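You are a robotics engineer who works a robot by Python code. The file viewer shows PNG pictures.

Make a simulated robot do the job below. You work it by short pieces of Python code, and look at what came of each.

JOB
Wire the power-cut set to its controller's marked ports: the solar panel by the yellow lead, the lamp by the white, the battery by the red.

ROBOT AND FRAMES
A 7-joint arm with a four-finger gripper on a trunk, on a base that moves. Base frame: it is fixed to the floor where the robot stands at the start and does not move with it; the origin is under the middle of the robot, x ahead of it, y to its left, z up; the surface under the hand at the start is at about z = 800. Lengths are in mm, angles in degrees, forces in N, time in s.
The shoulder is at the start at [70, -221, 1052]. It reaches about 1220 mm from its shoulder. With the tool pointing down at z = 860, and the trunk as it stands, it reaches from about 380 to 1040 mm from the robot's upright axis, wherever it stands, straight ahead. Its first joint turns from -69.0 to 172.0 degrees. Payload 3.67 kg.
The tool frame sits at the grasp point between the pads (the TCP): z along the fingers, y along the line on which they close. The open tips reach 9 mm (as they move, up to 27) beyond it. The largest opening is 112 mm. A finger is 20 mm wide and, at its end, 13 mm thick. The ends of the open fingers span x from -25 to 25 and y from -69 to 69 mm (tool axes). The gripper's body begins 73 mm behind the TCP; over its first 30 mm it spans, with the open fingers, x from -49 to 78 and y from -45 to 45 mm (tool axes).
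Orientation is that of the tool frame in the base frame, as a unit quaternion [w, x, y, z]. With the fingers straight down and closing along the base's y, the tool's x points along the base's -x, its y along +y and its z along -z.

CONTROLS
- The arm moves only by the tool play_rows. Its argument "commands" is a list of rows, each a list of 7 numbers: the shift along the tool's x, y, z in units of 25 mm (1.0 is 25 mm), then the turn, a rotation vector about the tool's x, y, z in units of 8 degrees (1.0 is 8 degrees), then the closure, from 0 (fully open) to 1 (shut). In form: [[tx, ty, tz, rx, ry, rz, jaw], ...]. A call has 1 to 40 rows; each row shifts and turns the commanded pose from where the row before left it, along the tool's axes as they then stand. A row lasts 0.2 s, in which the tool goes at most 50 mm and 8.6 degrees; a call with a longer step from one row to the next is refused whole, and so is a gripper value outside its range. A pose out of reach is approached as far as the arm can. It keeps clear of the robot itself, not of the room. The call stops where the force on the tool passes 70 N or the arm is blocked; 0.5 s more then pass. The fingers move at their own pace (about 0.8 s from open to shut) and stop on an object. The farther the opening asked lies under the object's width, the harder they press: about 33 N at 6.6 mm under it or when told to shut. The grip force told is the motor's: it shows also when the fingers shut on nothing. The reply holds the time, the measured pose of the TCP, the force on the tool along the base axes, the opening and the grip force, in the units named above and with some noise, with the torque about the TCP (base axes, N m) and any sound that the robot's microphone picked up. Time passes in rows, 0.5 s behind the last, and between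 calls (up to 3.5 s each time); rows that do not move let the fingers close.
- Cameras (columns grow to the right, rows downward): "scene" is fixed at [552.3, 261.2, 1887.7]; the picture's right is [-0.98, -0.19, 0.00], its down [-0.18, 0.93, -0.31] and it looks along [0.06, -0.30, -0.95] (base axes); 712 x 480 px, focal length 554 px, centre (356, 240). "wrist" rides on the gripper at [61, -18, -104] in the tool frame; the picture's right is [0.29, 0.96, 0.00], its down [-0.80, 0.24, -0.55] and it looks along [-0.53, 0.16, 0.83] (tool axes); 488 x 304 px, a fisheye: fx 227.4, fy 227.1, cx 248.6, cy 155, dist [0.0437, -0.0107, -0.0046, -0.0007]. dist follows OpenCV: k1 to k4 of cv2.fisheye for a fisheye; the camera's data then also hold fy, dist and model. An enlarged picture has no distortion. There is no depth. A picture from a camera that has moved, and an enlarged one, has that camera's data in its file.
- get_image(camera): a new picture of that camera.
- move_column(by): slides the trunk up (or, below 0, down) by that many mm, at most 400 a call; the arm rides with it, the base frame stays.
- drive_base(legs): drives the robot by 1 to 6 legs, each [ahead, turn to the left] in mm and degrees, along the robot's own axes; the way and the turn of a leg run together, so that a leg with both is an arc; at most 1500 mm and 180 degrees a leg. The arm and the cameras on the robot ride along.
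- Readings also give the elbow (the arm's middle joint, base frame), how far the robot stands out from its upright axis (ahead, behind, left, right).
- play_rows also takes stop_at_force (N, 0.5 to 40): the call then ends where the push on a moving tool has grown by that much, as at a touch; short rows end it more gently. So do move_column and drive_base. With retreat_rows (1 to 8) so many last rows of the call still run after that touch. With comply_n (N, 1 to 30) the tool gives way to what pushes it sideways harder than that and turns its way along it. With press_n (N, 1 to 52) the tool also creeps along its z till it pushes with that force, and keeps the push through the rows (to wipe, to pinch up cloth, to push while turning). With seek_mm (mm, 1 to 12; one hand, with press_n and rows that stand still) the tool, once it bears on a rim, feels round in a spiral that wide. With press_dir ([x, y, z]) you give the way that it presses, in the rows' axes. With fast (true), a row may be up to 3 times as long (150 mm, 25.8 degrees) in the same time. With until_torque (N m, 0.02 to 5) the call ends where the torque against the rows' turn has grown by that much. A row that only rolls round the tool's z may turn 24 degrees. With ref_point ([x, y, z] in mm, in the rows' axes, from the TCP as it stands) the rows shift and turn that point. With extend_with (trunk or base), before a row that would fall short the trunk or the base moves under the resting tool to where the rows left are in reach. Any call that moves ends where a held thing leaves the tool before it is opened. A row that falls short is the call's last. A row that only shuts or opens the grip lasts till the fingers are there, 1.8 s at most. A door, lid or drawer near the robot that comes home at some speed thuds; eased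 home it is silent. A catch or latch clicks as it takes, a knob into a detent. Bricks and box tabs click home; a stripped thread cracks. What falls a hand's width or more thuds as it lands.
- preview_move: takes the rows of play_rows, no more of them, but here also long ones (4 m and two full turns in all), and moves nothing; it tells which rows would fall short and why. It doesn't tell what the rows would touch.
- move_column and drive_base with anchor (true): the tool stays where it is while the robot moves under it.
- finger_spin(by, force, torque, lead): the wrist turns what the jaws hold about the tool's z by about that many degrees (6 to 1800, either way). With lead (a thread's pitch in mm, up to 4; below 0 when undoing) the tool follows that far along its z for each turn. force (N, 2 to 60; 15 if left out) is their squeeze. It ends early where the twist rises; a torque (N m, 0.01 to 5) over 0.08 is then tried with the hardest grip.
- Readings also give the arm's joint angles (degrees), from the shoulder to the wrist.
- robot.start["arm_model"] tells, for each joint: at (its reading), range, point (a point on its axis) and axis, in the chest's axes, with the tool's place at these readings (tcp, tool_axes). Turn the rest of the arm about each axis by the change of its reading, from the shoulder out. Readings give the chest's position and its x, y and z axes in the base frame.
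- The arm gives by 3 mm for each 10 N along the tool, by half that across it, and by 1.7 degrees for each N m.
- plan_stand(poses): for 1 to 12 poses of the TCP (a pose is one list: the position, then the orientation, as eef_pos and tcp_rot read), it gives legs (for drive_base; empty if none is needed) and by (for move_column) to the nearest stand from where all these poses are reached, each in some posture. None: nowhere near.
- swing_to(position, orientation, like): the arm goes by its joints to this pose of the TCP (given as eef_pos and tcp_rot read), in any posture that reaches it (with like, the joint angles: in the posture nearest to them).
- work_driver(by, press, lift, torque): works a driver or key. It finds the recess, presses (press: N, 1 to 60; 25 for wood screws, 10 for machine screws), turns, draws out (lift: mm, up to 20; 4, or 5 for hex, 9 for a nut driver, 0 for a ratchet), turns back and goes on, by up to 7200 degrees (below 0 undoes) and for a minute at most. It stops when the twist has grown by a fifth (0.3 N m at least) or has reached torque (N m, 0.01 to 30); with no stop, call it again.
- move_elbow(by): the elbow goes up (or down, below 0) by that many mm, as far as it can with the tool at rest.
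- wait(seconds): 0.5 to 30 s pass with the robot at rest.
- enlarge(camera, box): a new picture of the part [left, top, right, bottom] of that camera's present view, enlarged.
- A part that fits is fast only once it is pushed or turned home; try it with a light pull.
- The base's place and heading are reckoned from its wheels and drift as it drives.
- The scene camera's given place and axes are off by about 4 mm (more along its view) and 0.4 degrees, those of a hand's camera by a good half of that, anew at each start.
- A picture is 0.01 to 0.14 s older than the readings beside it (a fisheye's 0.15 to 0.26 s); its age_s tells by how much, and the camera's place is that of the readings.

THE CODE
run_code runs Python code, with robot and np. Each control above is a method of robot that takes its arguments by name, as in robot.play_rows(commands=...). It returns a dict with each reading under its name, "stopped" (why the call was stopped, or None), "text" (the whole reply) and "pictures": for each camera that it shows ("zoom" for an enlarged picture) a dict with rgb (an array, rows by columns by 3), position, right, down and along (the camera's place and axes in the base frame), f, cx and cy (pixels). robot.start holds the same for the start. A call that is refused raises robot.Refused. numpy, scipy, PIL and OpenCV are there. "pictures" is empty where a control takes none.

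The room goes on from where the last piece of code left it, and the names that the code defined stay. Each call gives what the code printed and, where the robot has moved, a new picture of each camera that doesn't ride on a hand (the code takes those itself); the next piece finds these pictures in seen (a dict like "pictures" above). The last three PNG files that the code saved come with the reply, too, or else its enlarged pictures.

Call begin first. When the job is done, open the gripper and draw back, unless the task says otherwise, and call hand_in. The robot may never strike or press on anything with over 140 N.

Request:
begin()

```text
The code runs in /workdir/runs/start0.
time: 0.0
eef_pos: [429.9, 325.4, 1127.3]
tcp_rot: [0.0, 0.001, 1.0, 0.001]
contact_force: [0.7, 0.4, -0.2]
torque: [0.0, -0.04, -0.02]
grip_width: 112.2
gripper_force: 0.0
joint angles: [120.8, -4.0, 97.5, 97.2, 121.1, 90.7, -76.4]
elbow: [510.4, -148.7, 1322.5]
trunk travel left (down, up): [-500.0, 340.0]
robot x, y, heading: [0.4, -1.6, -0.2]
stands out: [601.0, 280.0, 403.0, 300.0]
chest position: [0.6, -0.2, 1055.8]
chest axes: [[1.0, 0.0, -0.0002], [0.0, 1.0, 0.0], [0.0002, 0.0, 1.0]]
at 0 s; pictures: scene
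```

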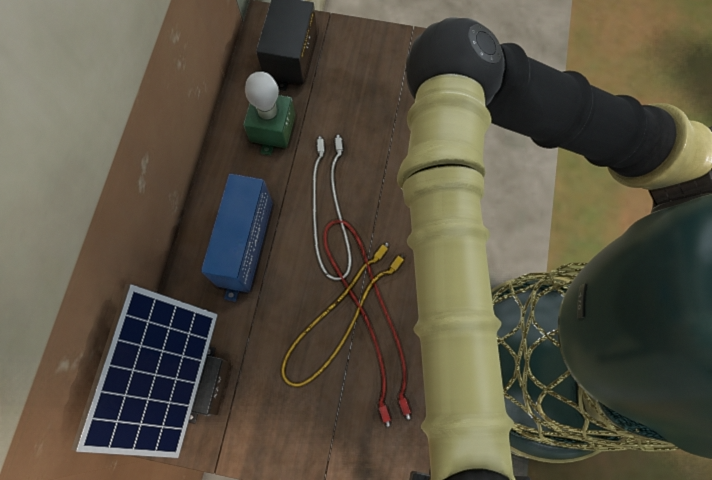

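```python
import numpy as np, json
from PIL import Image
print(robot.start.keys())
print(robot.start['text'] if 'text' in robot.start else '')
print(robot.start['arm_model'])
for k,v in robot.start['pictures'].items():
    print(k,{a:b for a,b in v.items() if a!='rgb'})
r=robot.get_image(camera='wrist')
Image.fromarray(r['pictures']['wrist']['rgb']).resize((976,608)).save('w.png')
print({a:b for a,b in r['pictures']['wrist'].items() if a!='rgb'})
r=robot.enlarge(camera='scene',box=[180,0,420,180]); Image.fromarray(r['pictures']['zoom']['rgb']).save('z1.png')
print({a:b for a,b in r['pictures']['zoom'].items() if a!='rgb'}, r['pictures']['zoom']['rgb'].shape)
r=robot.enlarge(camera='scene',box=[170,160,430,440]); Image.fromarray(r['pictures']['zoom']['rgb']).save('z2.png')
```

```text
dict_keys(['stopped', 'text', 'time', 'eef_pos', 'tcp_rot', 'contact_force', 'torque', 'grip_width', 'gripper_force', 'joint angles', 'elbow', 'trunk travel left (down, up)', 'robot x, y, heading', 'stands out', 'chest position', 'chest axes', 'pictures', 'arm_model'])
time: 0.0
eef_pos: [429.9, 325.4, 1127.3]
tcp_rot: [0.0, 0.001, 1.0, 0.001]
contact_force: [0.7, 0.4, -0.2]
torque: [0.0, -0.04, -0.02]
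grip_width: 112.2
gripper_force: 0.0
joint angles: [120.8, -4.0, 97.5, 97.2, 121.1, 90.7, -76.4]
elbow: [510.4, -148.7, 1322.5]
trunk travel left (down, up): [-500.0, 340.0]
robot x, y, heading: [0.4, -1.6, -0.2]
stands out: [601.0, 280.0, 403.0, 300.0]
chest position: [0.6, -0.2, 1055.8]
chest axes: [[1.0, 0.0, -0.0002], [0.0, 1.0, 0.0], [0.0002, 0.0, 1.0]]
{'at': [120.83, -4.03, 97.53, 97.23, 121.08, 90.67, -76.42], 'range': [[-66.0, 170.0], [-23.0, 147.0], [-147.0, 147.0], [2.0, 144.0], [-164.0, 164.0], [-115.0, 115.0], [-172.0, 172.0]], 'point': [[69.8, -136.1, -2.9], [69.8, -221.4, -2.9], [203.4, -210.5, 76.9], [510.6, -148.7, 265.8], [505.1, 7.7, 286.5], [428.8, 325.0, 290.4], [428.9, 325.1, 235.4]], 'axis': [[0.0, -1.0, 0.0], [0.5126, 0.0, -0.8586], [0.8565, 0.0703, 0.5114], [-0.5003, -0.1307, 0.8559], [-0.2338, 0.9722, 0.0118], [-0.9723, -0.2338, -0.0009], [0.0008, 0.0002, -1.0]], 'slides': [False, False, False, False, False, False, False], 'tcp': [429.0, 325.1, 68.9], 'tool_axes': [[-1.0, 0.001, -0.0008], [0.001, 1.0, 0.0002], [0.0008, 0.0002, -1.0]]}
scene {'position': array([ 552.3,  261.2, 1887.7]), 'right': array([-0.9812, -0.1932,  0.    ]), 'down': array([-0.184 ,  0.9343, -0.3054]), 'along': array([ 0.059 , -0.2997, -0.9522]), 'f': 554.1, 'cx': 356.0, 'cy': 240.0, 'age_s': 0.116}
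wrist {'position': array([ 369.3,  307.4, 1229.5]), 'right': array([-2.874e-01,  9.578e-01,  2.000e-04]), 'down': array([0.7969, 0.2389, 0.5549]), 'along': array([ 0.5314,  0.1596, -0.8319]), 'f': 227.4, 'cx': 248.6, 'cy': 155.0, 'fy': 227.1, 'dist': array([ 0.0437, -0.0107, -0.0046, -0.0007]), 'model': 'fisheye', 'age_s': 0.171}
{'position': array([ 369.3,  307.4, 1229.5]), 'right': array([-2.874e-01,  9.578e-01,  2.000e-04]), 'down': array([0.7969, 0.2389, 0.5549]), 'along': array([ 0.5314,  0.1596, -0.8319]), 'f': 227.4, 'cx': 248.6, 'cy': 155.0, 'fy': 227.1, 'dist': array([ 0.0437, -0.0107, -0.0046, -0.0007]), 'model': 'fisheye', 'age_s': 0.171}
{'position': array([ 552.3,  261.2, 1887.7]), 'right': array([-0.9812, -0.1932,  0.    ]), 'down': array([-0.184 ,  0.9343, -0.3054]), 'along': array([ 0.059 , -0.2997, -0.9522]), 'f': 1477.5, 'cx': 505.3, 'cy': 640.0, 'age_s': 0.116} (480, 712, 3)
at 0 s; pictures: w.png, z1.png, z2.png
```

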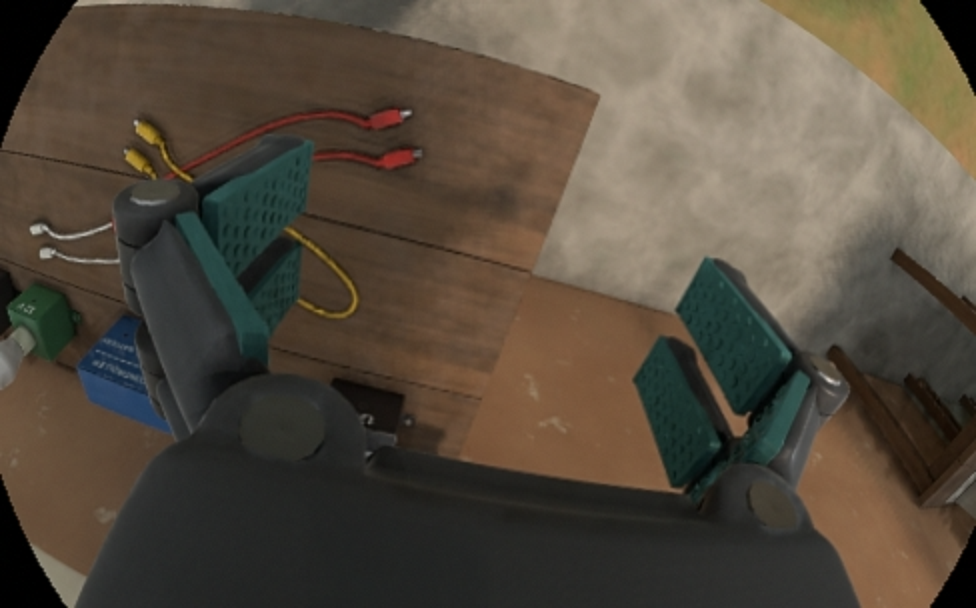

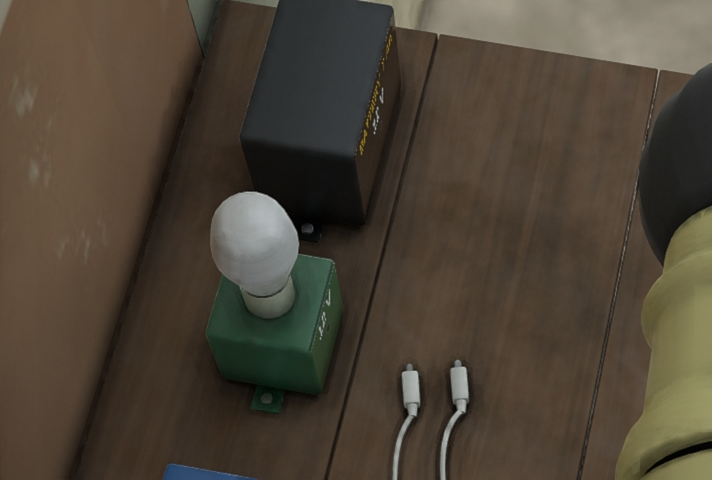

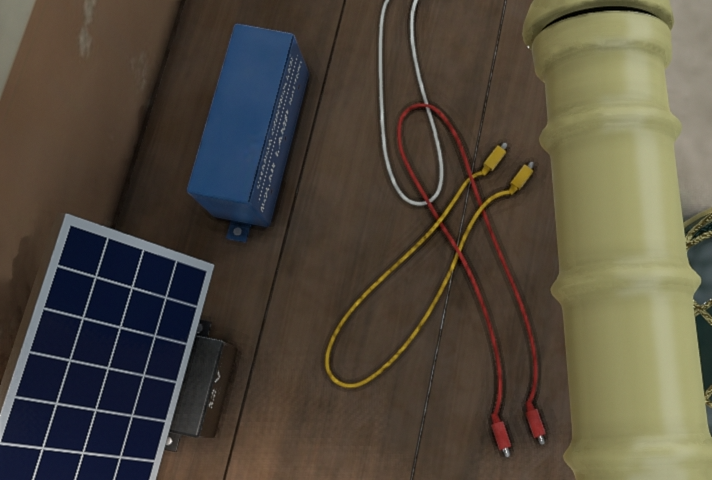

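```python
lib = r'''
import numpy as np, cv2
from PIL import Image, ImageDraw
from scipy.spatial.transform import Rotation as Rot
def q2R(q): return Rot.from_quat([q[1],q[2],q[3],q[0]]).as_matrix()
def R2q(R):
    q=Rot.from_matrix(R).as_quat(); return [float(q[3]),float(q[0]),float(q[1]),float(q[2])]
def unit(v):
    v=np.array(v,float); return v/np.linalg.norm(v)
def ray(c,u,v):
    if c.get('model')=='fisheye':
        K=np.array([[c['f'],0,c['cx']],[0,c['fy'],c['cy']],[0,0,1.]])
        xd=(u-c['cx'])/c['f']; yd=(v-c['cy'])/c['fy']; rd=np.hypot(xd,yd); k=c['dist']; th=rd
        for i in range(20):
            th=rd/(1+k[0]*th**2+k[1]*th**4+k[2]*th**6+k[3]*th**8)
        s=np.sin(th)/max(rd,1e-9); d=np.array([xd*s,yd*s,np.cos(th)])
    else:
        d=np.array([(u-c['cx'])/c['f'],(v-c['cy'])/c.get('fy',c['f']),1.])
    return unit(d[0]*np.array(c['right'])+d[1]*np.array(c['down'])+d[2]*np.array(c['along']))
def onplane(c,u,v,p0,n):
    d=ray(c,u,v); o=np.array(c['position']); n=np.array(n,float)
    return o+d*((np.array(p0)-o)@n)/(d@n)
def onz(c,u,v,z): return onplane(c,u,v,[0,0,z],[0,0,1])
def proj(c,p):
    w=np.array(p,float)-np.array(c['position']); x,y,z=w@c['right'],w@c['down'],w@c['along']
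    if c.get('model')=='fisheye':
        r=np.hypot(x,y); th=np.arctan2(r,z); k=c['dist']
        td=th*(1+k[0]*th**2+k[1]*th**4+k[2]*th**6+k[3]*th**8)
        return np.array([c['cx']+c['f']*td*x/r,c['cy']+c['fy']*td*y/r])
    return np.array([c['cx']+c['f']*x/z,c['cy']+c.get('fy',c['f'])*y/z])
def tri(obs):
    A=np.zeros((3,3)); b=np.zeros(3); L=[]
    for c,u,v in obs:
        d=ray(c,u,v); M=np.eye(3)-np.outer(d,d); A+=M; b+=M@np.array(c['position']); L.append((M,np.array(c['position'])))
    p=np.linalg.solve(A,b)
    return p,[round(float(np.linalg.norm(M@(p-o))),2) for M,o in L]
'''
open('lib.py','w').write(lib); exec(lib)
np.set_printoptions(precision=2,suppress=True)
S0=robot.start['pictures']['scene']
for n,(u,v) in dict(w1=(320,146),w2=(339,144),y1=(380,253),y2=(397,263),r1=(385,413),r2=(405,407),ctrlFL=(250,292),ctrlFR=(272,200),lampFL=(286,149),lampFR=(294,117),batL=(303,83),batR=(315,30),panL=(218,413),panR=(228,360),yloop=(290,384),rloop=(335,222),wloop=(335,280),wallA=(160,290),wallB=(240,10)).items():
    print(n,onz(S0,u,v,803))
```

```text
w1 [ 737.78 -275.67  803.  ]
w2 [ 698.23 -288.39  803.  ]
y1 [566.08 -62.33 803.  ]
y2 [528.42 -48.19 803.  ]
r1 [500.73 242.45 803.  ]
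r2 [465.85 224.64 803.  ]
ctrlFL [806.03  67.61 803.  ]
ctrlFR [ 810.05 -132.79  803.  ]
lampFL [ 808.64 -254.35  803.  ]
lampFR [ 809.41 -334.23  803.  ]
batL [ 809.15 -422.88  803.  ]
batR [ 813.39 -568.09  803.  ]
panL [806.94 302.75 803.  ]
panR [814.13 205.03 803.  ]
yloop [686.95 225.57 803.  ]
rloop [ 669.91 -110.31  803.  ]
wloop [644.6   10.77 803.  ]
wallA [983.49  98.4  803.  ]
wallB [1000.13 -589.11  803.  ]
at 0 s; pictures: none, as the robot has not moved
```

```python
lib2 = r'''
ST={'r':robot.start,'jaw':0.0}
def upd(r,show=True):
    ST['r']=r
    if show: print('t',r['time'],'pos',r['eef_pos'],'F',r['contact_force'],'T',r['torque'],'w',r['grip_width'],'gf',r['gripper_force'],'stop',r['stopped'])
    for l in r['text'].split('\n'):
        if l.split(':')[0] not in ('time','eef_pos','tcp_rot','contact_force','torque','grip_width','gripper_force','joint angles','elbow','trunk travel left (down, up)','robot x, y, heading','stands out','chest position','chest axes'):
            print('   >>',l)
    return r
def pose():
    r=ST['r']; return np.array(r['eef_pos'],float), q2R(r['tcp_rot'])
R0=np.array([[-1,0,0],[0,1,0],[0,0,-1.]])
def ori(yaw=0,pitch=0,roll=0):
    # yaw about base z; pitch>0 : fingers lean forward (towards heading); roll about heading
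    return Rot.from_euler('z',yaw,degrees=True).as_matrix()@Rot.from_euler('x',roll,degrees=True).as_matrix()@Rot.from_euler('y',-pitch,degrees=True).as_matrix()@R0
def mkrows(wps,jaw,step=30,astep=7,start=None):
    p,R=pose() if start is None else start; rows=[]
    for (p1,R1) in wps:
        p1=np.array(p1,float); R1=R if R1 is None else R1
        rv=Rot.from_matrix(R.T@R1).as_rotvec()
        n=int(max(1,np.ceil(np.linalg.norm(p1-p)/step),np.ceil(np.degrees(np.linalg.norm(rv))/astep)))
        dp=(p1-p)/n; dR=Rot.from_rotvec(rv/n).as_matrix()
        for i in range(n):
            t=R.T@dp
            rows.append([float(x) for x in list(t/25)+list(np.degrees(rv/n)/8)+[jaw]])
            R=R@dR
        p=p1; R=R1
    return rows
def path(wps,jaw=None,step=30,astep=7,show=True,**kw):
    if jaw is not None: ST['jaw']=jaw
    rows=mkrows(wps,ST['jaw'],step,astep)
    for i in range(0,len(rows),40):
        r=upd(robot.play_rows(commands=rows[i:i+40],**kw),show)
        if r['stopped']: break
    return r
def goto(p,R=None,**kw): return path([(p,R)],**kw)
def prev(wps,step=200,astep=30):
    r=robot.preview_move(commands=mkrows(wps,ST['jaw'],step,astep)); print(r['text'])
def grip(j,n=1,show=True):
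    ST['jaw']=j
    return upd(robot.play_rows(commands=[[0,0,0,0,0,0,j]]*n),show)
def wrist(name=None,s=2):
    c=robot.get_image(camera='wrist')['pictures']['wrist']
    if name: Image.fromarray(c['rgb']).resize((488*s,304*s),Image.BICUBIC).save(name)
    return c
def zoom(cam,box,name=None):
    c=robot.enlarge(camera=cam,box=[int(round(b)) for b in box])['pictures']['zoom']
    if name: Image.fromarray(c['rgb']).save(name)
    return c
'''
open('lib2.py','w').write(lib2); exec(lib2)
prev([([640,0,960],ori(0,25))])
r=goto([640,0,960],ori(0,25))
print(r['text'])
c=wrist('w.png')
```

```text
every row is in reach
t 3.6 pos [641.4, -3.2, 964.3] F [-0.3, -0.1, -1.2] T [0.02, 0.0, 0.0] w 112.2 gf 0.2 stop None
   >> joints allow a turn about the tool's z of: [260.0, -80.0]
time: 3.6
eef_pos: [641.4, -3.2, 964.3]
tcp_rot: [0.215, -0.002, 0.977, -0.001]
contact_force: [-0.3, -0.1, -1.2]
torque: [0.02, 0.0, 0.0]
grip_width: 112.2
gripper_force: 0.2
joint angles: [114.2, 33.0, 77.8, 123.8, 82.5, 80.0, -88.7]
elbow: [488.3, -473.4, 1230.3]
joints allow a turn about the tool's z of: [260.0, -80.0]
trunk travel left (down, up): [-500.0, 340.0]
robot x, y, heading: [0.4, -1.6, -0.2]
stands out: [668.0, 280.0, 300.0, 558.0]
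chest position: [-0.3, -0.1, 1055.0]
chest axes: [[1.0, 0.0001, -0.0001], [-0.0001, 1.0, 0.0001], [0.0001, -0.0001, 1.0]]
at 4 s; pictures: scene, w.png
```

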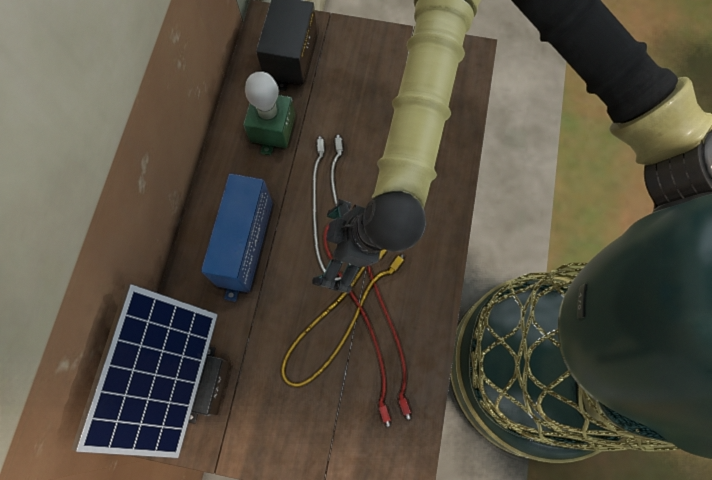

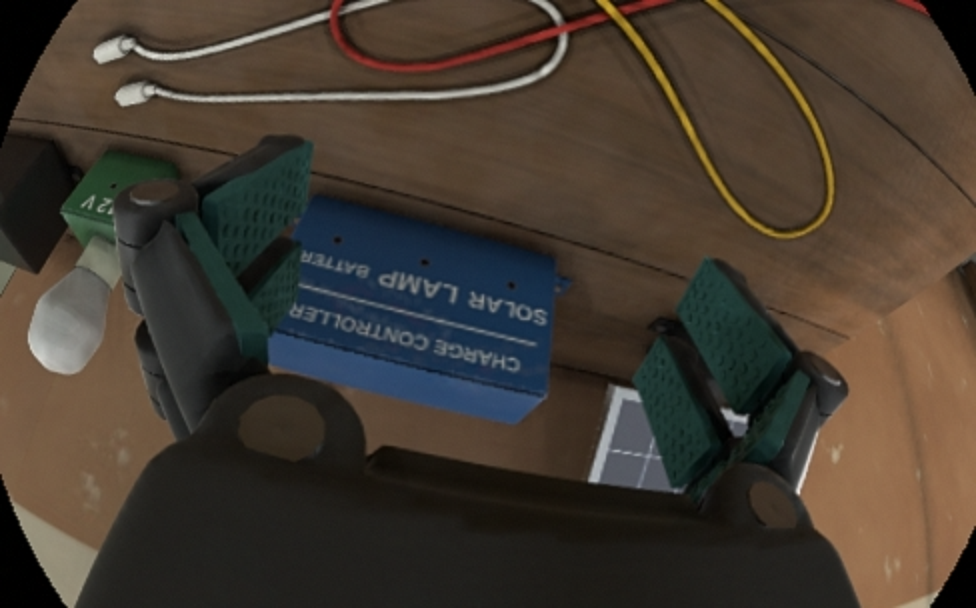

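```python
Z={}
def snap(key,p,half=40,name=None,flip=False):
    c=wrist(); u,v=proj(c,p)
    box=[u-half*1.48,v-half,u+half*1.48,v+half]
    box=[max(0,box[0]),max(0,box[1]),min(488,box[2]),min(304,box[3])]
    z=zoom('wrist',box,name or key+'.png'); Z[key]=z; return z
z=snap('c1',[808,-30,835],50)
print({a:b for a,b in z.items() if a!='rgb'})
r=goto([700,-40,900],ori(0,25))
c=wrist('w.png')
z=snap('c2',[808,-30,835],60)
```

```text
{'position': array([ 542.6,  -21.3, 1031.5]), 'right': array([-0.26,  0.96, -0.12]), 'down': array([0.49, 0.24, 0.84]), 'along': array([ 0.83,  0.16, -0.53]), 'f': 683.2, 'cx': 374.1, 'cy': 329.1, 'age_s': 0.195}
t 5.7 pos [699.8, -38.7, 898.1] F [-1.1, 0.0, 0.7] T [-0.04, 0.0, -0.01] w 112.2 gf 0.1 stop None
   >> joints allow a turn about the tool's z of: [280.0, -80.0]
at 6 s; pictures: scene, c1.png, w.png, c2.png
```

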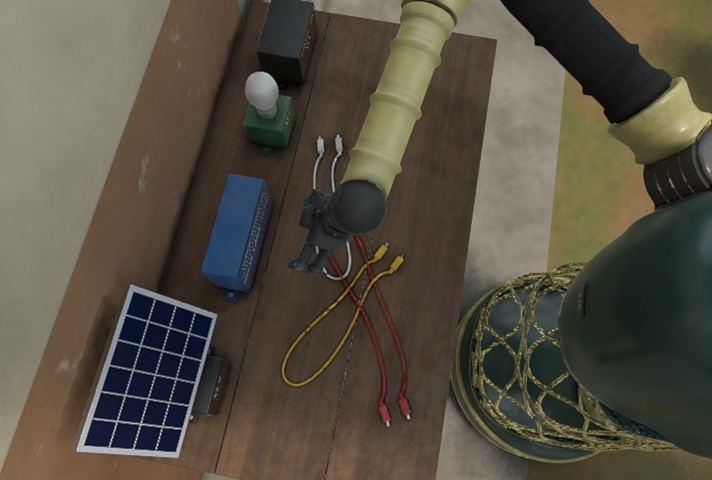

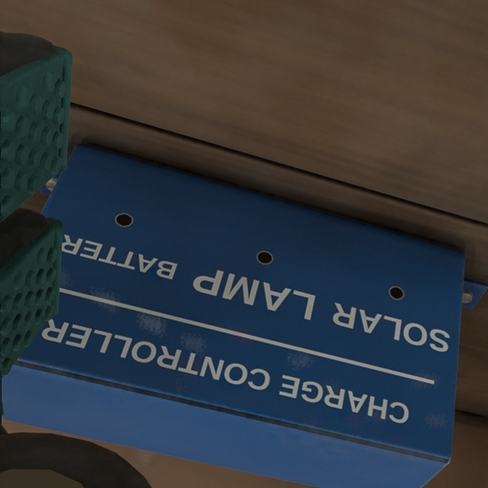

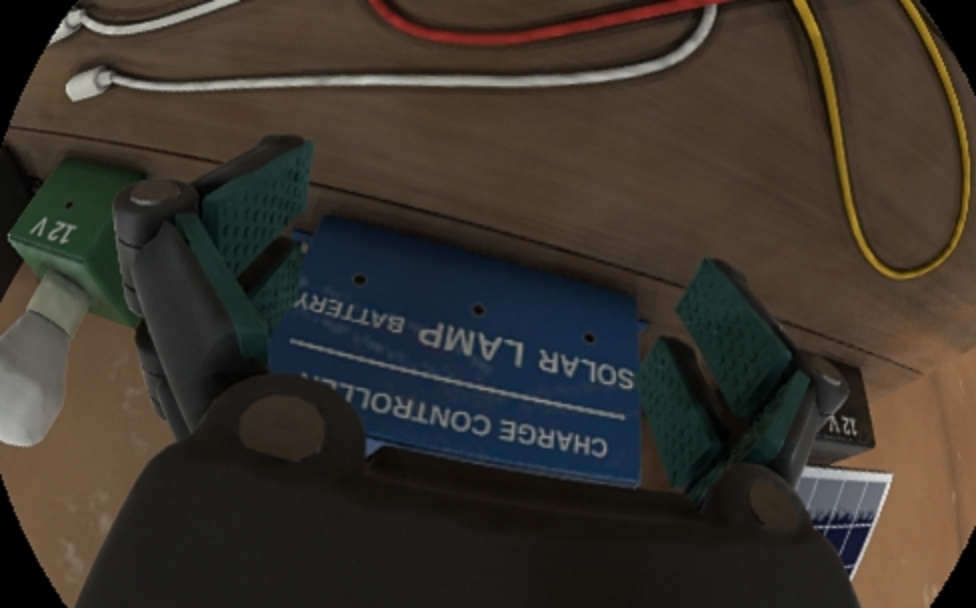

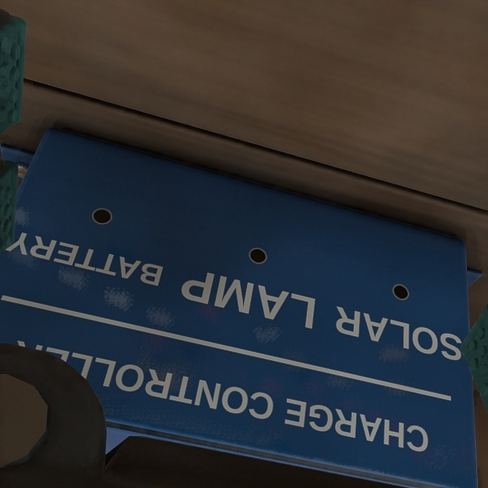

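```python
for n,a,b in [('bat',(124,219.5),(101.5,216)),('lamp',(264.5,257.5),(258,255.5)),('sol',(396.5,293),(401,292))]:
    print(n,tri([(Z['c1'],*a),(Z['c2'],*b)]))
r=robot.get_image(camera='wrist'); print(r.keys()); print(r['text'])
for i in range(4):
    r=robot.enlarge(camera='wrist',box=[200,100,300,200]); c=r['pictures']['zoom']; print(r.get('time'),r.get('eef_pos'),r.get('tcp_rot'),c['position'],c['along'].tolist(),c['f'],c['cx'],c['cy'],c['rgb'].shape)
for i in range(4):
    r=robot.wait(seconds=0.5); print(r['time'],r['eef_pos'],r['tcp_rot'],r['contact_force'],r['torque'])
```

```text
bat (array([793.82, -89.11, 847.09]), [0.04, 0.04])
lamp (array([798.42, -27.17, 844.23]), [0.17, 0.17])
sol (array([801.34,  36.71, 842.57]), [0.34, 0.34])
dict_keys(['stopped', 'text', 'taken', 'pictures'])
taken
None None None [601.4 -55.9 966.3] [0.8338, 0.1617, -0.5279] 1074.8 236.9 269.0 (488, 488, 3)
None None None [601.4 -55.9 966.3] [0.8338, 0.1617, -0.5279] 1074.8 236.9 269.0 (488, 488, 3)
None None None [601.4 -55.9 966.3] [0.8338, 0.1617, -0.5279] 1074.8 236.9 269.0 (488, 488, 3)
None None None [601.4 -55.9 966.3] [0.8338, 0.1617, -0.5279] 1074.8 236.9 269.0 (488, 488, 3)
6.2 [699.5, -38.3, 898.3] [0.218, 0.0, 0.976, -0.001] [-0.1, 0.5, 0.7] [-0.04, 0.02, -0.01]
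6.7 [699.6, -38.4, 898.2] [0.218, 0.0, 0.976, -0.001] [0.0, 0.3, -0.4] [0.02, 0.01, -0.01]
7.2 [699.6, -38.4, 898.3] [0.218, 0.0, 0.976, -0.001] [-0.1, 0.3, -0.7] [0.0, -0.01, -0.04]
7.8 [699.6, -38.4, 898.3] [0.218, 0.0, 0.976, -0.001] [0.4, 0.2, -1.1] [0.05, 0.0, 0.0]
at 8 s; pictures: scene, 018_zoom.png, 019_zoom.png, 020_zoom.png
```

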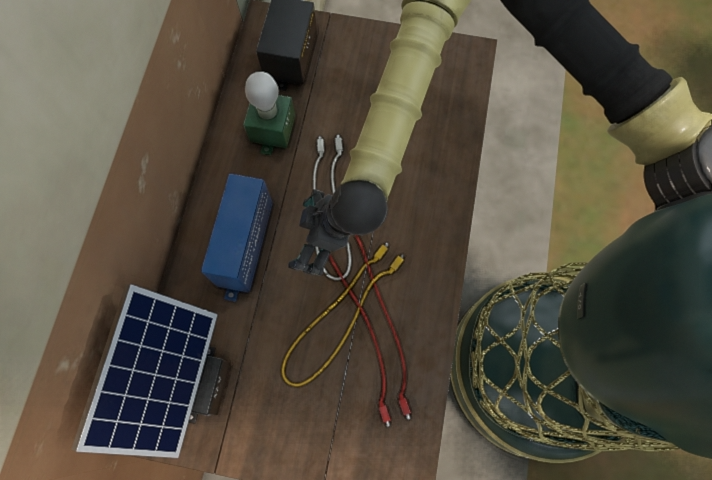

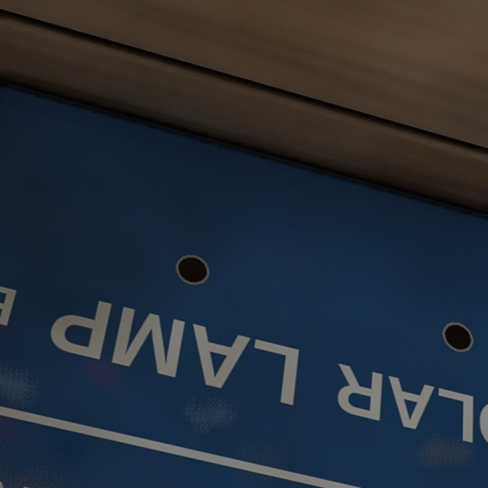

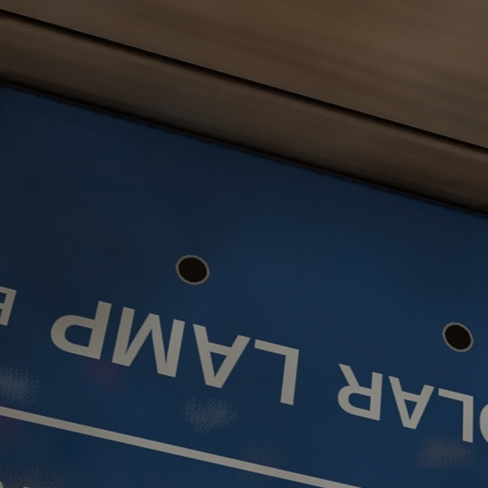

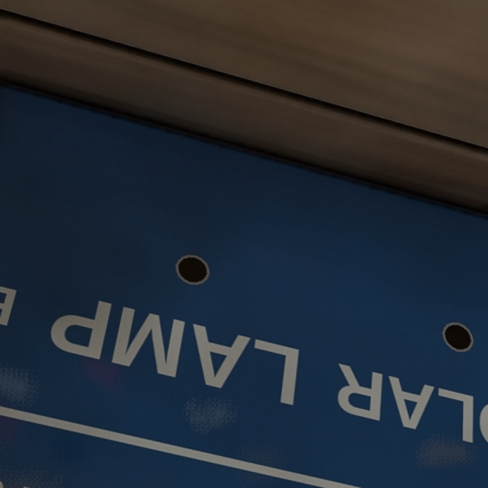

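```python
P={'cb':np.array([802,-91,840.]),'cl':np.array([802,-27,840.]),'cs':np.array([802,37,840.]),'lamp':np.array([805,-295,838.]),'bat':np.array([806,-495,838.]),'pan':np.array([806,254,835.])}
VIEWS=[]
def settle():
    return upd(robot.wait(seconds=0.5),False)
def look(keys,half=25,save=True):
    settle(); c=wrist(); p,R=pose(); out=[]
    for k in keys:
        u,v=proj(c,P[k] if isinstance(k,str) else k)
        if not(half<u<488-half and half<v<304-half): print('out',k,u,v); continue
        z=zoom('wrist',[u-half,v-half,u+half,v+half])
        VIEWS.append(dict(key=k,c=z,p=p,R=R)); out.append(len(VIEWS)-1)
    return out
def sheet(idx,name='sheet.png',cols=4,size=244,gain=1.6):
    rows=(len(idx)+cols-1)//cols
    im=Image.new('RGB',(cols*size,rows*size))
    for j,i in enumerate(idx):
        V=VIEWS[i]; a=np.clip(V['c']['rgb'].astype(float)*gain,0,255).astype(np.uint8)
        t=Image.fromarray(a); d=ImageDraw.Draw(t)
        if V.get('uv') is not None:
            u,v=V['uv']; d.line([u-6,v,u+6,v],fill=(255,0,0),width=2); d.line([u,v-6,u,v+6],fill=(255,0,0),width=2)
        t=t.resize((size,size),Image.LANCZOS); d=ImageDraw.Draw(t); d.text((3,3),f"{i} {V['key']}",fill=(255,255,0))
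        im.paste(t,((j%cols)*size,(j//cols)*size))
    im.save(name)
idx=look(['cb','cl','cs'])
for p,R in [([700,45,885],ori(-30,25)),([700,-110,885],ori(30,25)),([725,-30,880],ori(0,5)),([700,-30,885],ori(0,35,20)),([700,-30,885],ori(0,35,-20))]:
    goto(p,R); idx+=look(['cb','cl','cs'])
sheet(idx,cols=6,size=200)
```

```text
>> mean force: [0.18, 0.31, -0.05]
t 10.3 pos [697.1, 44.8, 883.2] F [0.2, 0.8, 0.5] T [-0.02, 0.04, -0.02] w 112.2 gf 0.0 stop None
   >> joints allow a turn about the tool's z of: [240.0, -110.0]
   >> mean force: [0.21, 0.16, -0.09]
t 13.0 pos [702.0, -108.1, 883.9] F [-0.4, 1.0, 0.8] T [-0.01, -0.04, 0.01] w 112.2 gf 0.1 stop None
   >> joints allow a turn about the tool's z of: [310.0, -40.0]
   >> mean force: [-0.07, 0.31, -0.17]
t 15.2 pos [724.6, -28.6, 879.2] F [0.2, 0.0, 0.0] T [0.01, 0.02, 0.0] w 112.2 gf 0.0 stop None
   >> joints allow a turn about the tool's z of: [320.0, -60.0]
   >> mean force: [0.09, 0.09, 0.03]
t 17.3 pos [701.7, -32.2, 885.2] F [0.2, 0.7, 0.1] T [-0.01, 0.02, 0.0] w 112.2 gf 0.1 stop None
   >> joints allow a turn about the tool's z of: [290.0, -230.0]
   >> mean force: [-0.26, -0.22, 0.15]
t 19.5 pos [698.6, -30.5, 886.1] F [-0.5, 0.3, 0.2] T [-0.01, 0.0, 0.03] w 112.2 gf 0.0 stop None
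   >> joints allow a turn about the tool's z of: [280.0, -90.0]
   >> mean force: [-0.25, -0.29, 0.06]
at 20 s; pictures: scene, sheet.png
```

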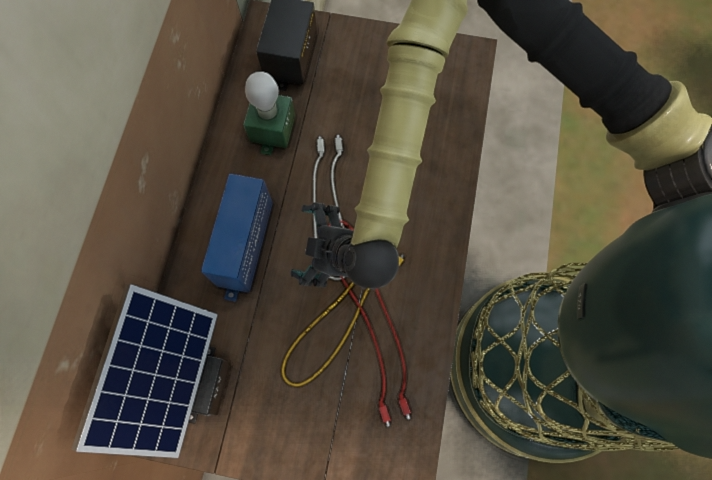

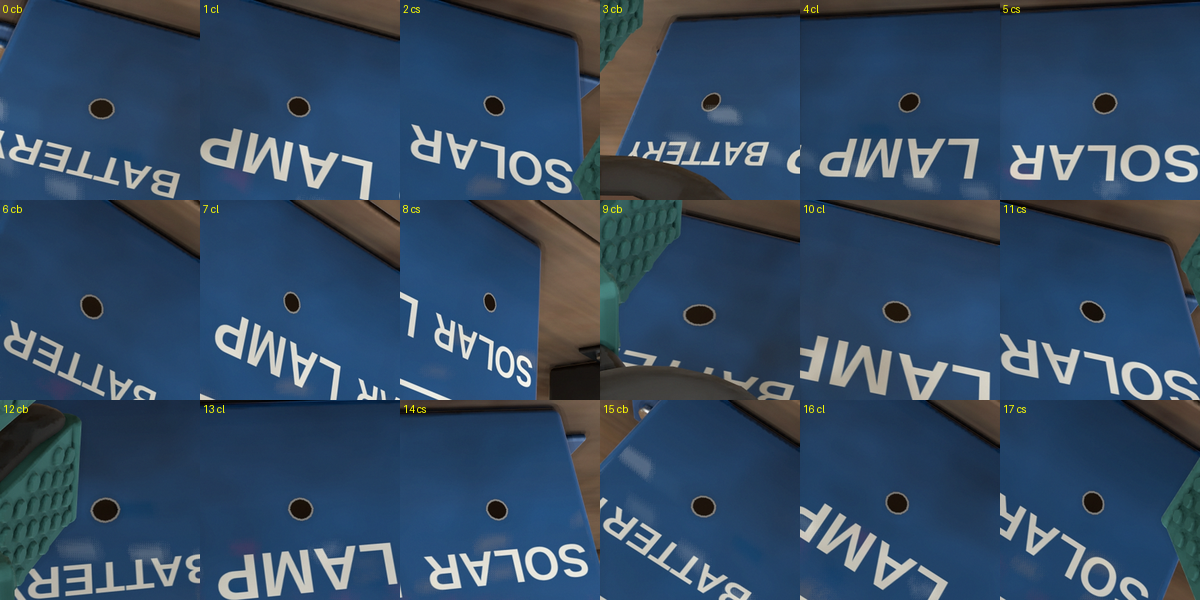

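```python
_upd=upd
def upd(r,show=True):
    ST['r']=r
    if show:
        print('t',r['time'],'pos',r['eef_pos'],'F',r['contact_force'],'T',r['torque'],'w',r['grip_width'],'gf',r['gripper_force'],'stop',r['stopped'])
    for l in r['text'].split('\n'):
        k=l.split(':')[0]
        if k in ('time','eef_pos','tcp_rot','contact_force','torque','grip_width','gripper_force','joint angles','elbow','trunk travel left (down, up)','robot x, y, heading','stands out','chest position','chest axes',"joints allow a turn about the tool's z of"): continue
        if k=='mean force' and not show: continue
        print('   >>',l)
    return r
idx=[]
for p,R,ks in [([700,-230,885],ori(-30,25),['lamp']),([710,-295,885],ori(0,15),['lamp']),([700,-370,885],ori(25,25),['lamp']),([700,-430,885],ori(-30,25),['bat']),([710,-495,885],ori(0,15),['bat']),([700,-560,885],ori(20,25),['bat'])]:
    goto(p,R); idx+=look(ks)
    if len(idx)==2: wrist('w1.png')
    if len(idx)==5: wrist('w2.png')
print(ST['r']['joint angles'])
sheet(idx,cols=3,size=300)
```

```text
t 21.8 pos [697.8, -229.6, 879.8] F [0.4, -0.2, -0.2] T [-0.01, 0.02, -0.03] w 112.2 gf 0.1 stop None
t 23.8 pos [711.0, -293.1, 886.0] F [0.1, 0.0, 0.2] T [-0.03, -0.05, -0.01] w 112.2 gf 0.0 stop None
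t 25.7 pos [701.0, -367.5, 883.4] F [-0.1, 0.6, 1.0] T [-0.01, 0.02, 0.01] w 112.2 gf 0.1 stop None
t 28.2 pos [699.8, -431.7, 884.1] F [0.7, 0.1, 0.2] T [0.02, 0.01, 0.02] w 112.2 gf 0.0 stop None
t 30.1 pos [709.3, -494.1, 885.1] F [-0.1, 1.5, -0.6] T [-0.02, -0.05, 0.0] w 112.2 gf 0.1 stop None
t 32.5 pos [702.3, -550.4, 884.7] F [-0.3, 0.0, -0.6] T [-0.01, 0.0, 0.01] w 112.2 gf 0.0 stop None
   >> out of reach, approached as far as the arm can: row 4 (row 4: joint 7 at its end (1 is at the shoulder); short by 10.0 mm and 4.0 degrees)
[118.0, 83.1, 63.8, 107.6, 90.3, 67.0, -172.3]
at 33 s; pictures: scene, w1.png, w2.png, sheet.png
```

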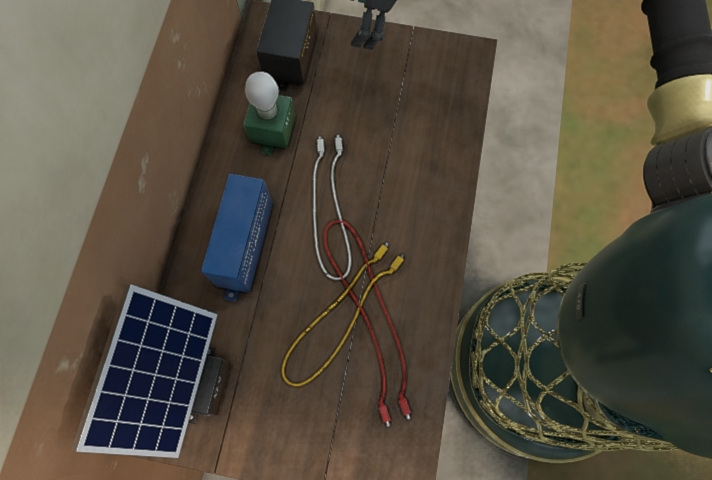

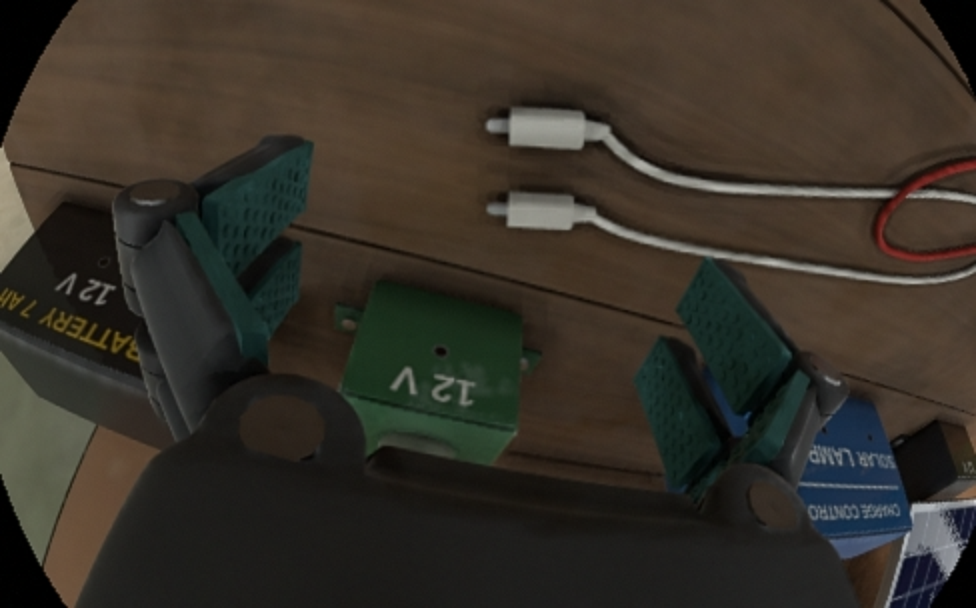

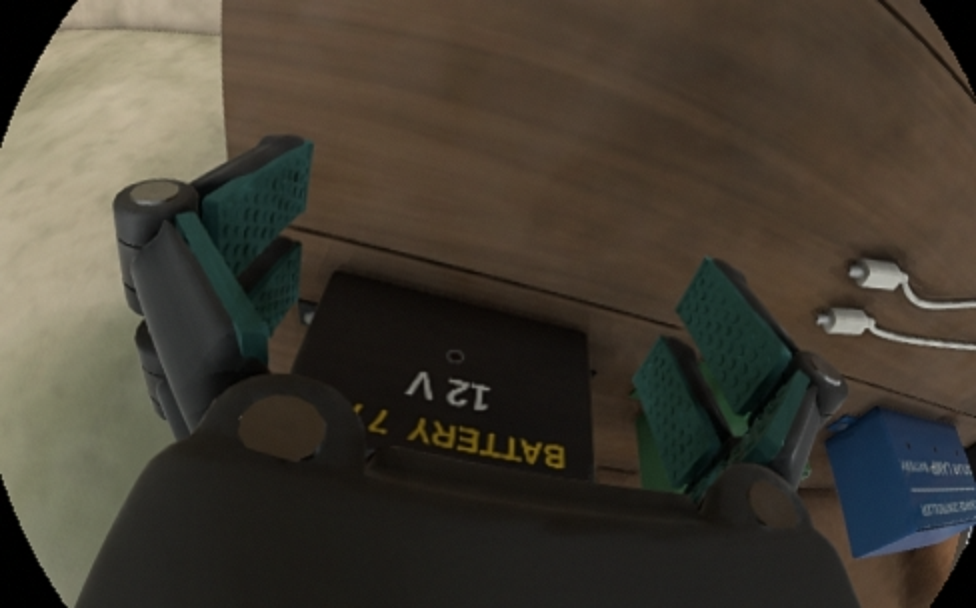

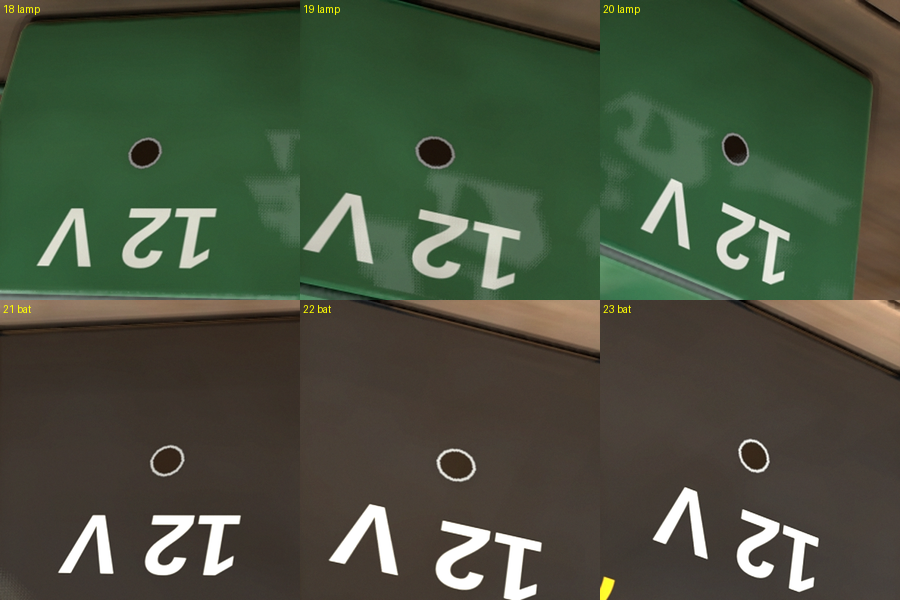

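```python
path([([660,-480,920],ori(0,20)),([660,100,920],ori(0,20))],step=45)
idx=[]
for p,R,ks in [([690,180,885],ori(28,25),['pan']),([700,254,885],ori(0,15),['pan']),([690,320,885],ori(-28,25),['pan'])]:
    goto(p,R); idx+=look(ks)
    if len(idx)==1: wrist('w1.png')
    if len(idx)==3: wrist('w2.png')
print(ST['r']['joint angles'])
sheet(idx,cols=3,size=300)
```

```text
t 37.2 pos [657.7, 104.7, 917.3] F [-0.5, -0.5, -0.4] T [-0.02, 0.02, 0.01] w 112.2 gf 0.0 stop None
t 38.7 pos [690.2, 176.1, 888.5] F [-0.4, 0.8, -0.4] T [0.02, 0.0, -0.04] w 112.2 gf 0.0 stop None
t 40.6 pos [700.1, 252.5, 884.2] F [0.1, -0.5, 0.2] T [-0.02, 0.02, 0.05] w 112.2 gf 0.0 stop None
t 42.5 pos [690.0, 321.3, 884.4] F [0.8, -0.4, -0.5] T [0.0, 0.0, 0.0] w 112.2 gf 0.1 stop None
[109.1, -9.8, 73.7, 83.5, 89.0, 85.2, -60.2]
at 43 s; pictures: scene, w1.png, w2.png, sheet.png
```

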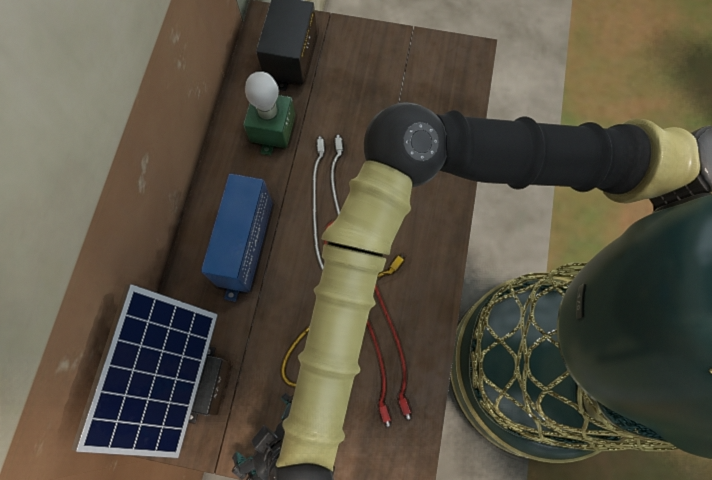

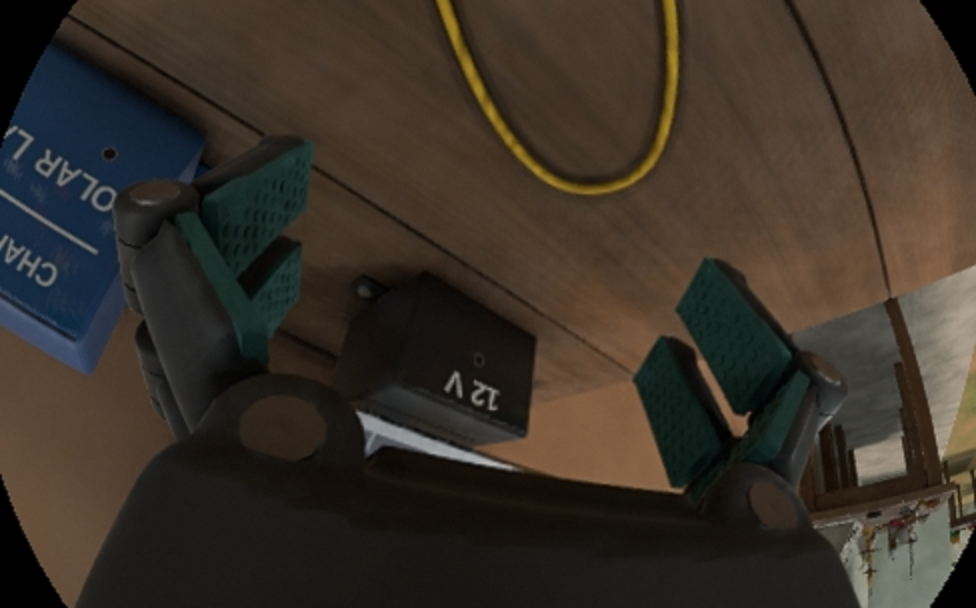

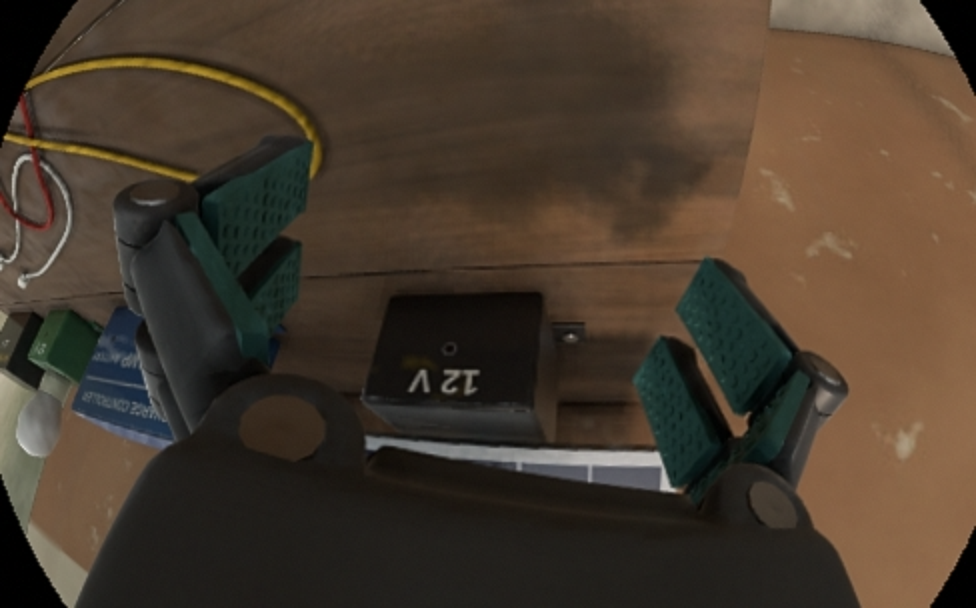

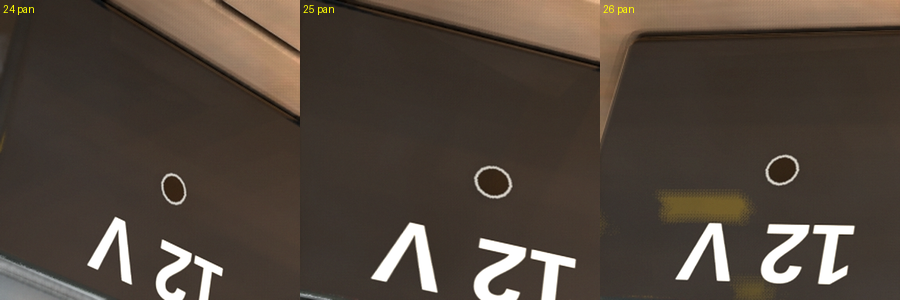

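```python
from scipy.optimize import least_squares
from scipy import ndimage as ndi
def ring(c,guess=None,maxd=130):
    a=c['rgb'][...,0].astype(np.float32); a=cv2.GaussianBlur(a,(0,0),1.0)
    th=a-cv2.medianBlur(a.astype(np.uint8),31).astype(np.float32)
    g=np.array(guess if guess is not None else [244,244.]); best=None
    for t in (8,12,18,25):
        m=(th>t).astype(np.uint8)
        cs,h=cv2.findContours(m,cv2.RETR_CCOMP,cv2.CHAIN_APPROX_NONE)
        for ct,hh in zip(cs,h[0] if h is not None else []):
            if hh[3]<0 or len(ct)<50: continue
            e=cv2.fitEllipse(ct); A=cv2.contourArea(ct); q=abs(A/(np.pi*e[1][0]*e[1][1]/4)-1)
            d=np.linalg.norm(np.array(e[0])-g)
            if q<0.015 and d<maxd and (best is None or d<best[0]-5): best=(d,e)
    if best is None: return None
    e=best[1]; (u,v),(w,h),an=e; an=np.radians(an); pts=[]
    for t in np.linspace(0,2*np.pi,72,endpoint=False):
        x=w/2*np.cos(t); y=h/2*np.sin(t); dx=x*np.cos(an)-y*np.sin(an); dy=x*np.sin(an)+y*np.cos(an)
        s=np.linspace(0.85,1.4,56); val=ndi.map_coordinates(a,[v+dy*s,u+dx*s],order=1)
        wv=np.clip(val-(val.max()*0.7+0.3*val.min()),0,None); k=(wv*s).sum()/wv.sum(); pts.append([u+dx*k,v+dy*k])
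    e2=cv2.fitEllipse(np.array(pts,np.float32))
    return e2
for i,V in enumerate(VIEWS):
    e=ring(V['c']); V['uv']=None if e is None else e[0]; V['e']=e
sheet(range(len(VIEWS)),cols=7,size=170)
def corr(c,x):
    B=np.array([c['right'],c['down'],c['along']]).T
    U,_,Vt=np.linalg.svd(B); B=U@Vt
    B2=B@Rot.from_rotvec(np.radians(x[3:6])).as_matrix()
    d=dict(c); d['position']=np.array(c['position'])+B@x[:3]; d['right'],d['down'],d['along']=B2.T
    return d
keys=list(P)
def res(x):
    out=[]
    for V in VIEWS:
        if V.get('uv') is None or V['key'] not in keys: continue
        c=corr(V['c'],x); p=x[6+3*keys.index(V['key']):][:3]
        out+=list((proj(c,p)-V['uv'])*np.linalg.norm(p-c['position'])/c['f']/0.15)
    return np.array(out+list(x[:3]/2.0)+list(x[3:6]/0.25))
x0=np.concatenate([np.zeros(6)]+[P[k] for k in keys])
s=least_squares(res,x0,loss='soft_l1'); X=s.x[:6]
print('cam',X,'rms',np.sqrt(np.mean((res(s.x)[:-6]*.15)**2)))
print('sd',np.sqrt(np.diag(np.linalg.inv(s.jac.T@s.jac))))
for i,k in enumerate(keys): P[k]=s.x[6+3*i:9+3*i]; print(k,P[k])
print((res(s.x)[:-6]*.15).reshape(-1,2).T)
for V in VIEWS:
    if V['uv'] is not None: print(V['key'],round(max(V['e'][1])*np.linalg.norm(P[V['key']]-V['c']['position'])/V['c']['f'],1),end='; ')
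```

```text
cam [ 0.22 -1.48  4.48 -0.47 -0.21 -0.29] rms 0.39653548961416507
sd [0.83 1.1  0.89 0.24 0.13 0.15 0.25 0.62 0.28 0.22 0.48 0.28 0.26 0.4
 0.34 0.23 0.48 0.31 0.87 0.59 0.56 0.73 0.53 0.47]
cb [807.25 -90.83 840.2 ]
cl [807.64 -26.85 839.99]
cs [807.92  37.24 839.74]
lamp [ 808.05 -298.05  838.36]
bat [ 809.5  -492.67  839.04]
pan [804.91 262.46 841.52]
[[-0.03  0.06  0.11 -0.03 -0.08 -0.12 -0.02 -0.02 -0.02  0.02  0.07  0.14
   0.07 -0.06 -0.06 -0.04 -0.01 -0.03  0.01  0.01  0.05 -0.07  0.32 -0.72
   0.69 -0.26  0.06]
 [ 0.21  0.29  0.27  0.52  0.79  0.96 -0.26 -0.47 -0.79 -0.32 -0.09  0.01
  -0.72 -0.82 -1.06  0.16  0.15  0.01  0.64 -0.01 -0.25 -0.53 -0.02  0.75
  -0.7   0.15  0.07]]
cb 7.9; cl 7.2; cs 7.5; cb 8.0; cl 7.4; cs 7.3; cb 7.5; cl 7.2; cs 7.4; cb 8.6; cl 7.4; cs 7.8; cb 8.5; cl 7.4; cs 7.3; cb 7.7; cl 7.2; cs 7.6; lamp 7.4; lamp 7.4; lamp 7.2; bat 7.4; bat 7.4; bat 7.3; pan 7.2; pan 7.2; pan 7.2;
at 43 s; pictures: sheet.png
```

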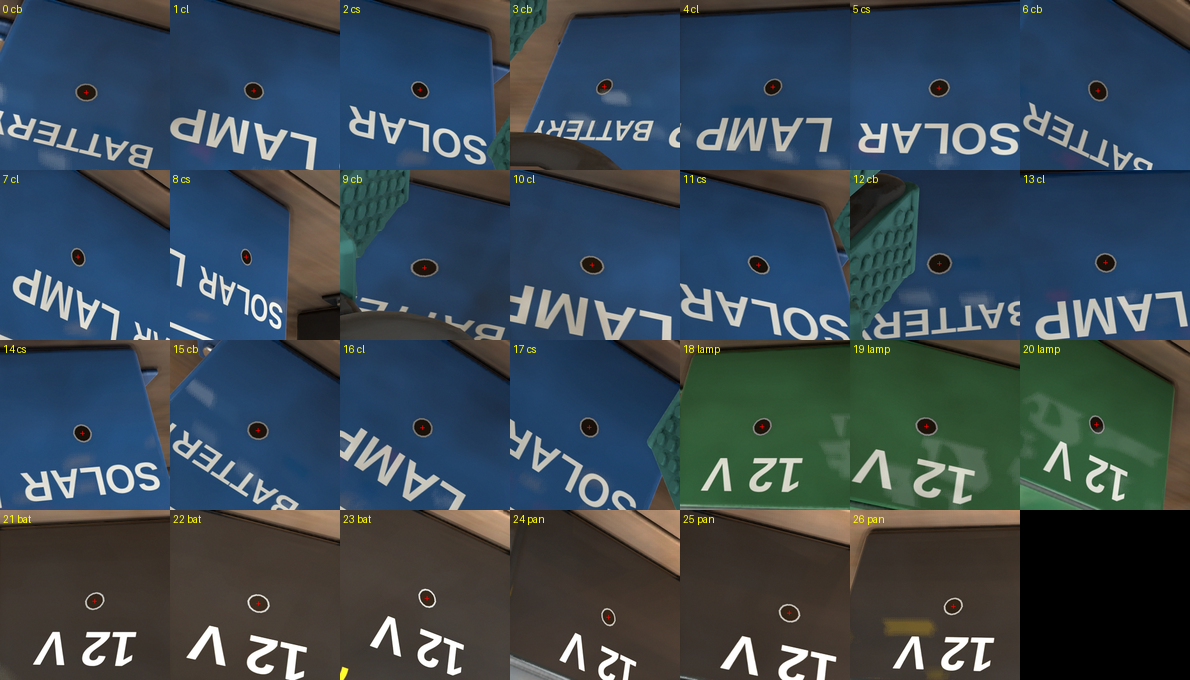

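```python
def W(name=None):
    settle(); return corr(wrist(name),X)
def zoomat(p,half=30,name=None):
    c=corr(wrist(),X); u,v=proj(c,p); 
    u=min(max(u,half),488-half); v=min(max(v,half),304-half)
    return corr(zoom('wrist',[u-half,v-half,u+half,v+half],name),X)
goto([640,240,960],ori(0,50)); settle()
A1=zoomat([850,254,900],110,'a1.png')
goto([640,-250,960],ori(0,50),step=45); settle()
A2=zoomat([850,-298,900],90,'a2.png')
A3=zoom('scene',[305,200,425,300],'a3.png')
```

```text
t 44.6 pos [638.4, 242.1, 960.8] F [-0.1, -0.3, -0.3] T [-0.04, -0.01, -0.03] w 112.2 gf 0.0 stop None
t 48.3 pos [639.7, -252.0, 959.9] F [-0.3, 0.0, -0.6] T [-0.05, 0.01, 0.0] w 112.2 gf 0.1 stop None
at 49 s; pictures: scene, a1.png, a2.png, a3.png
```

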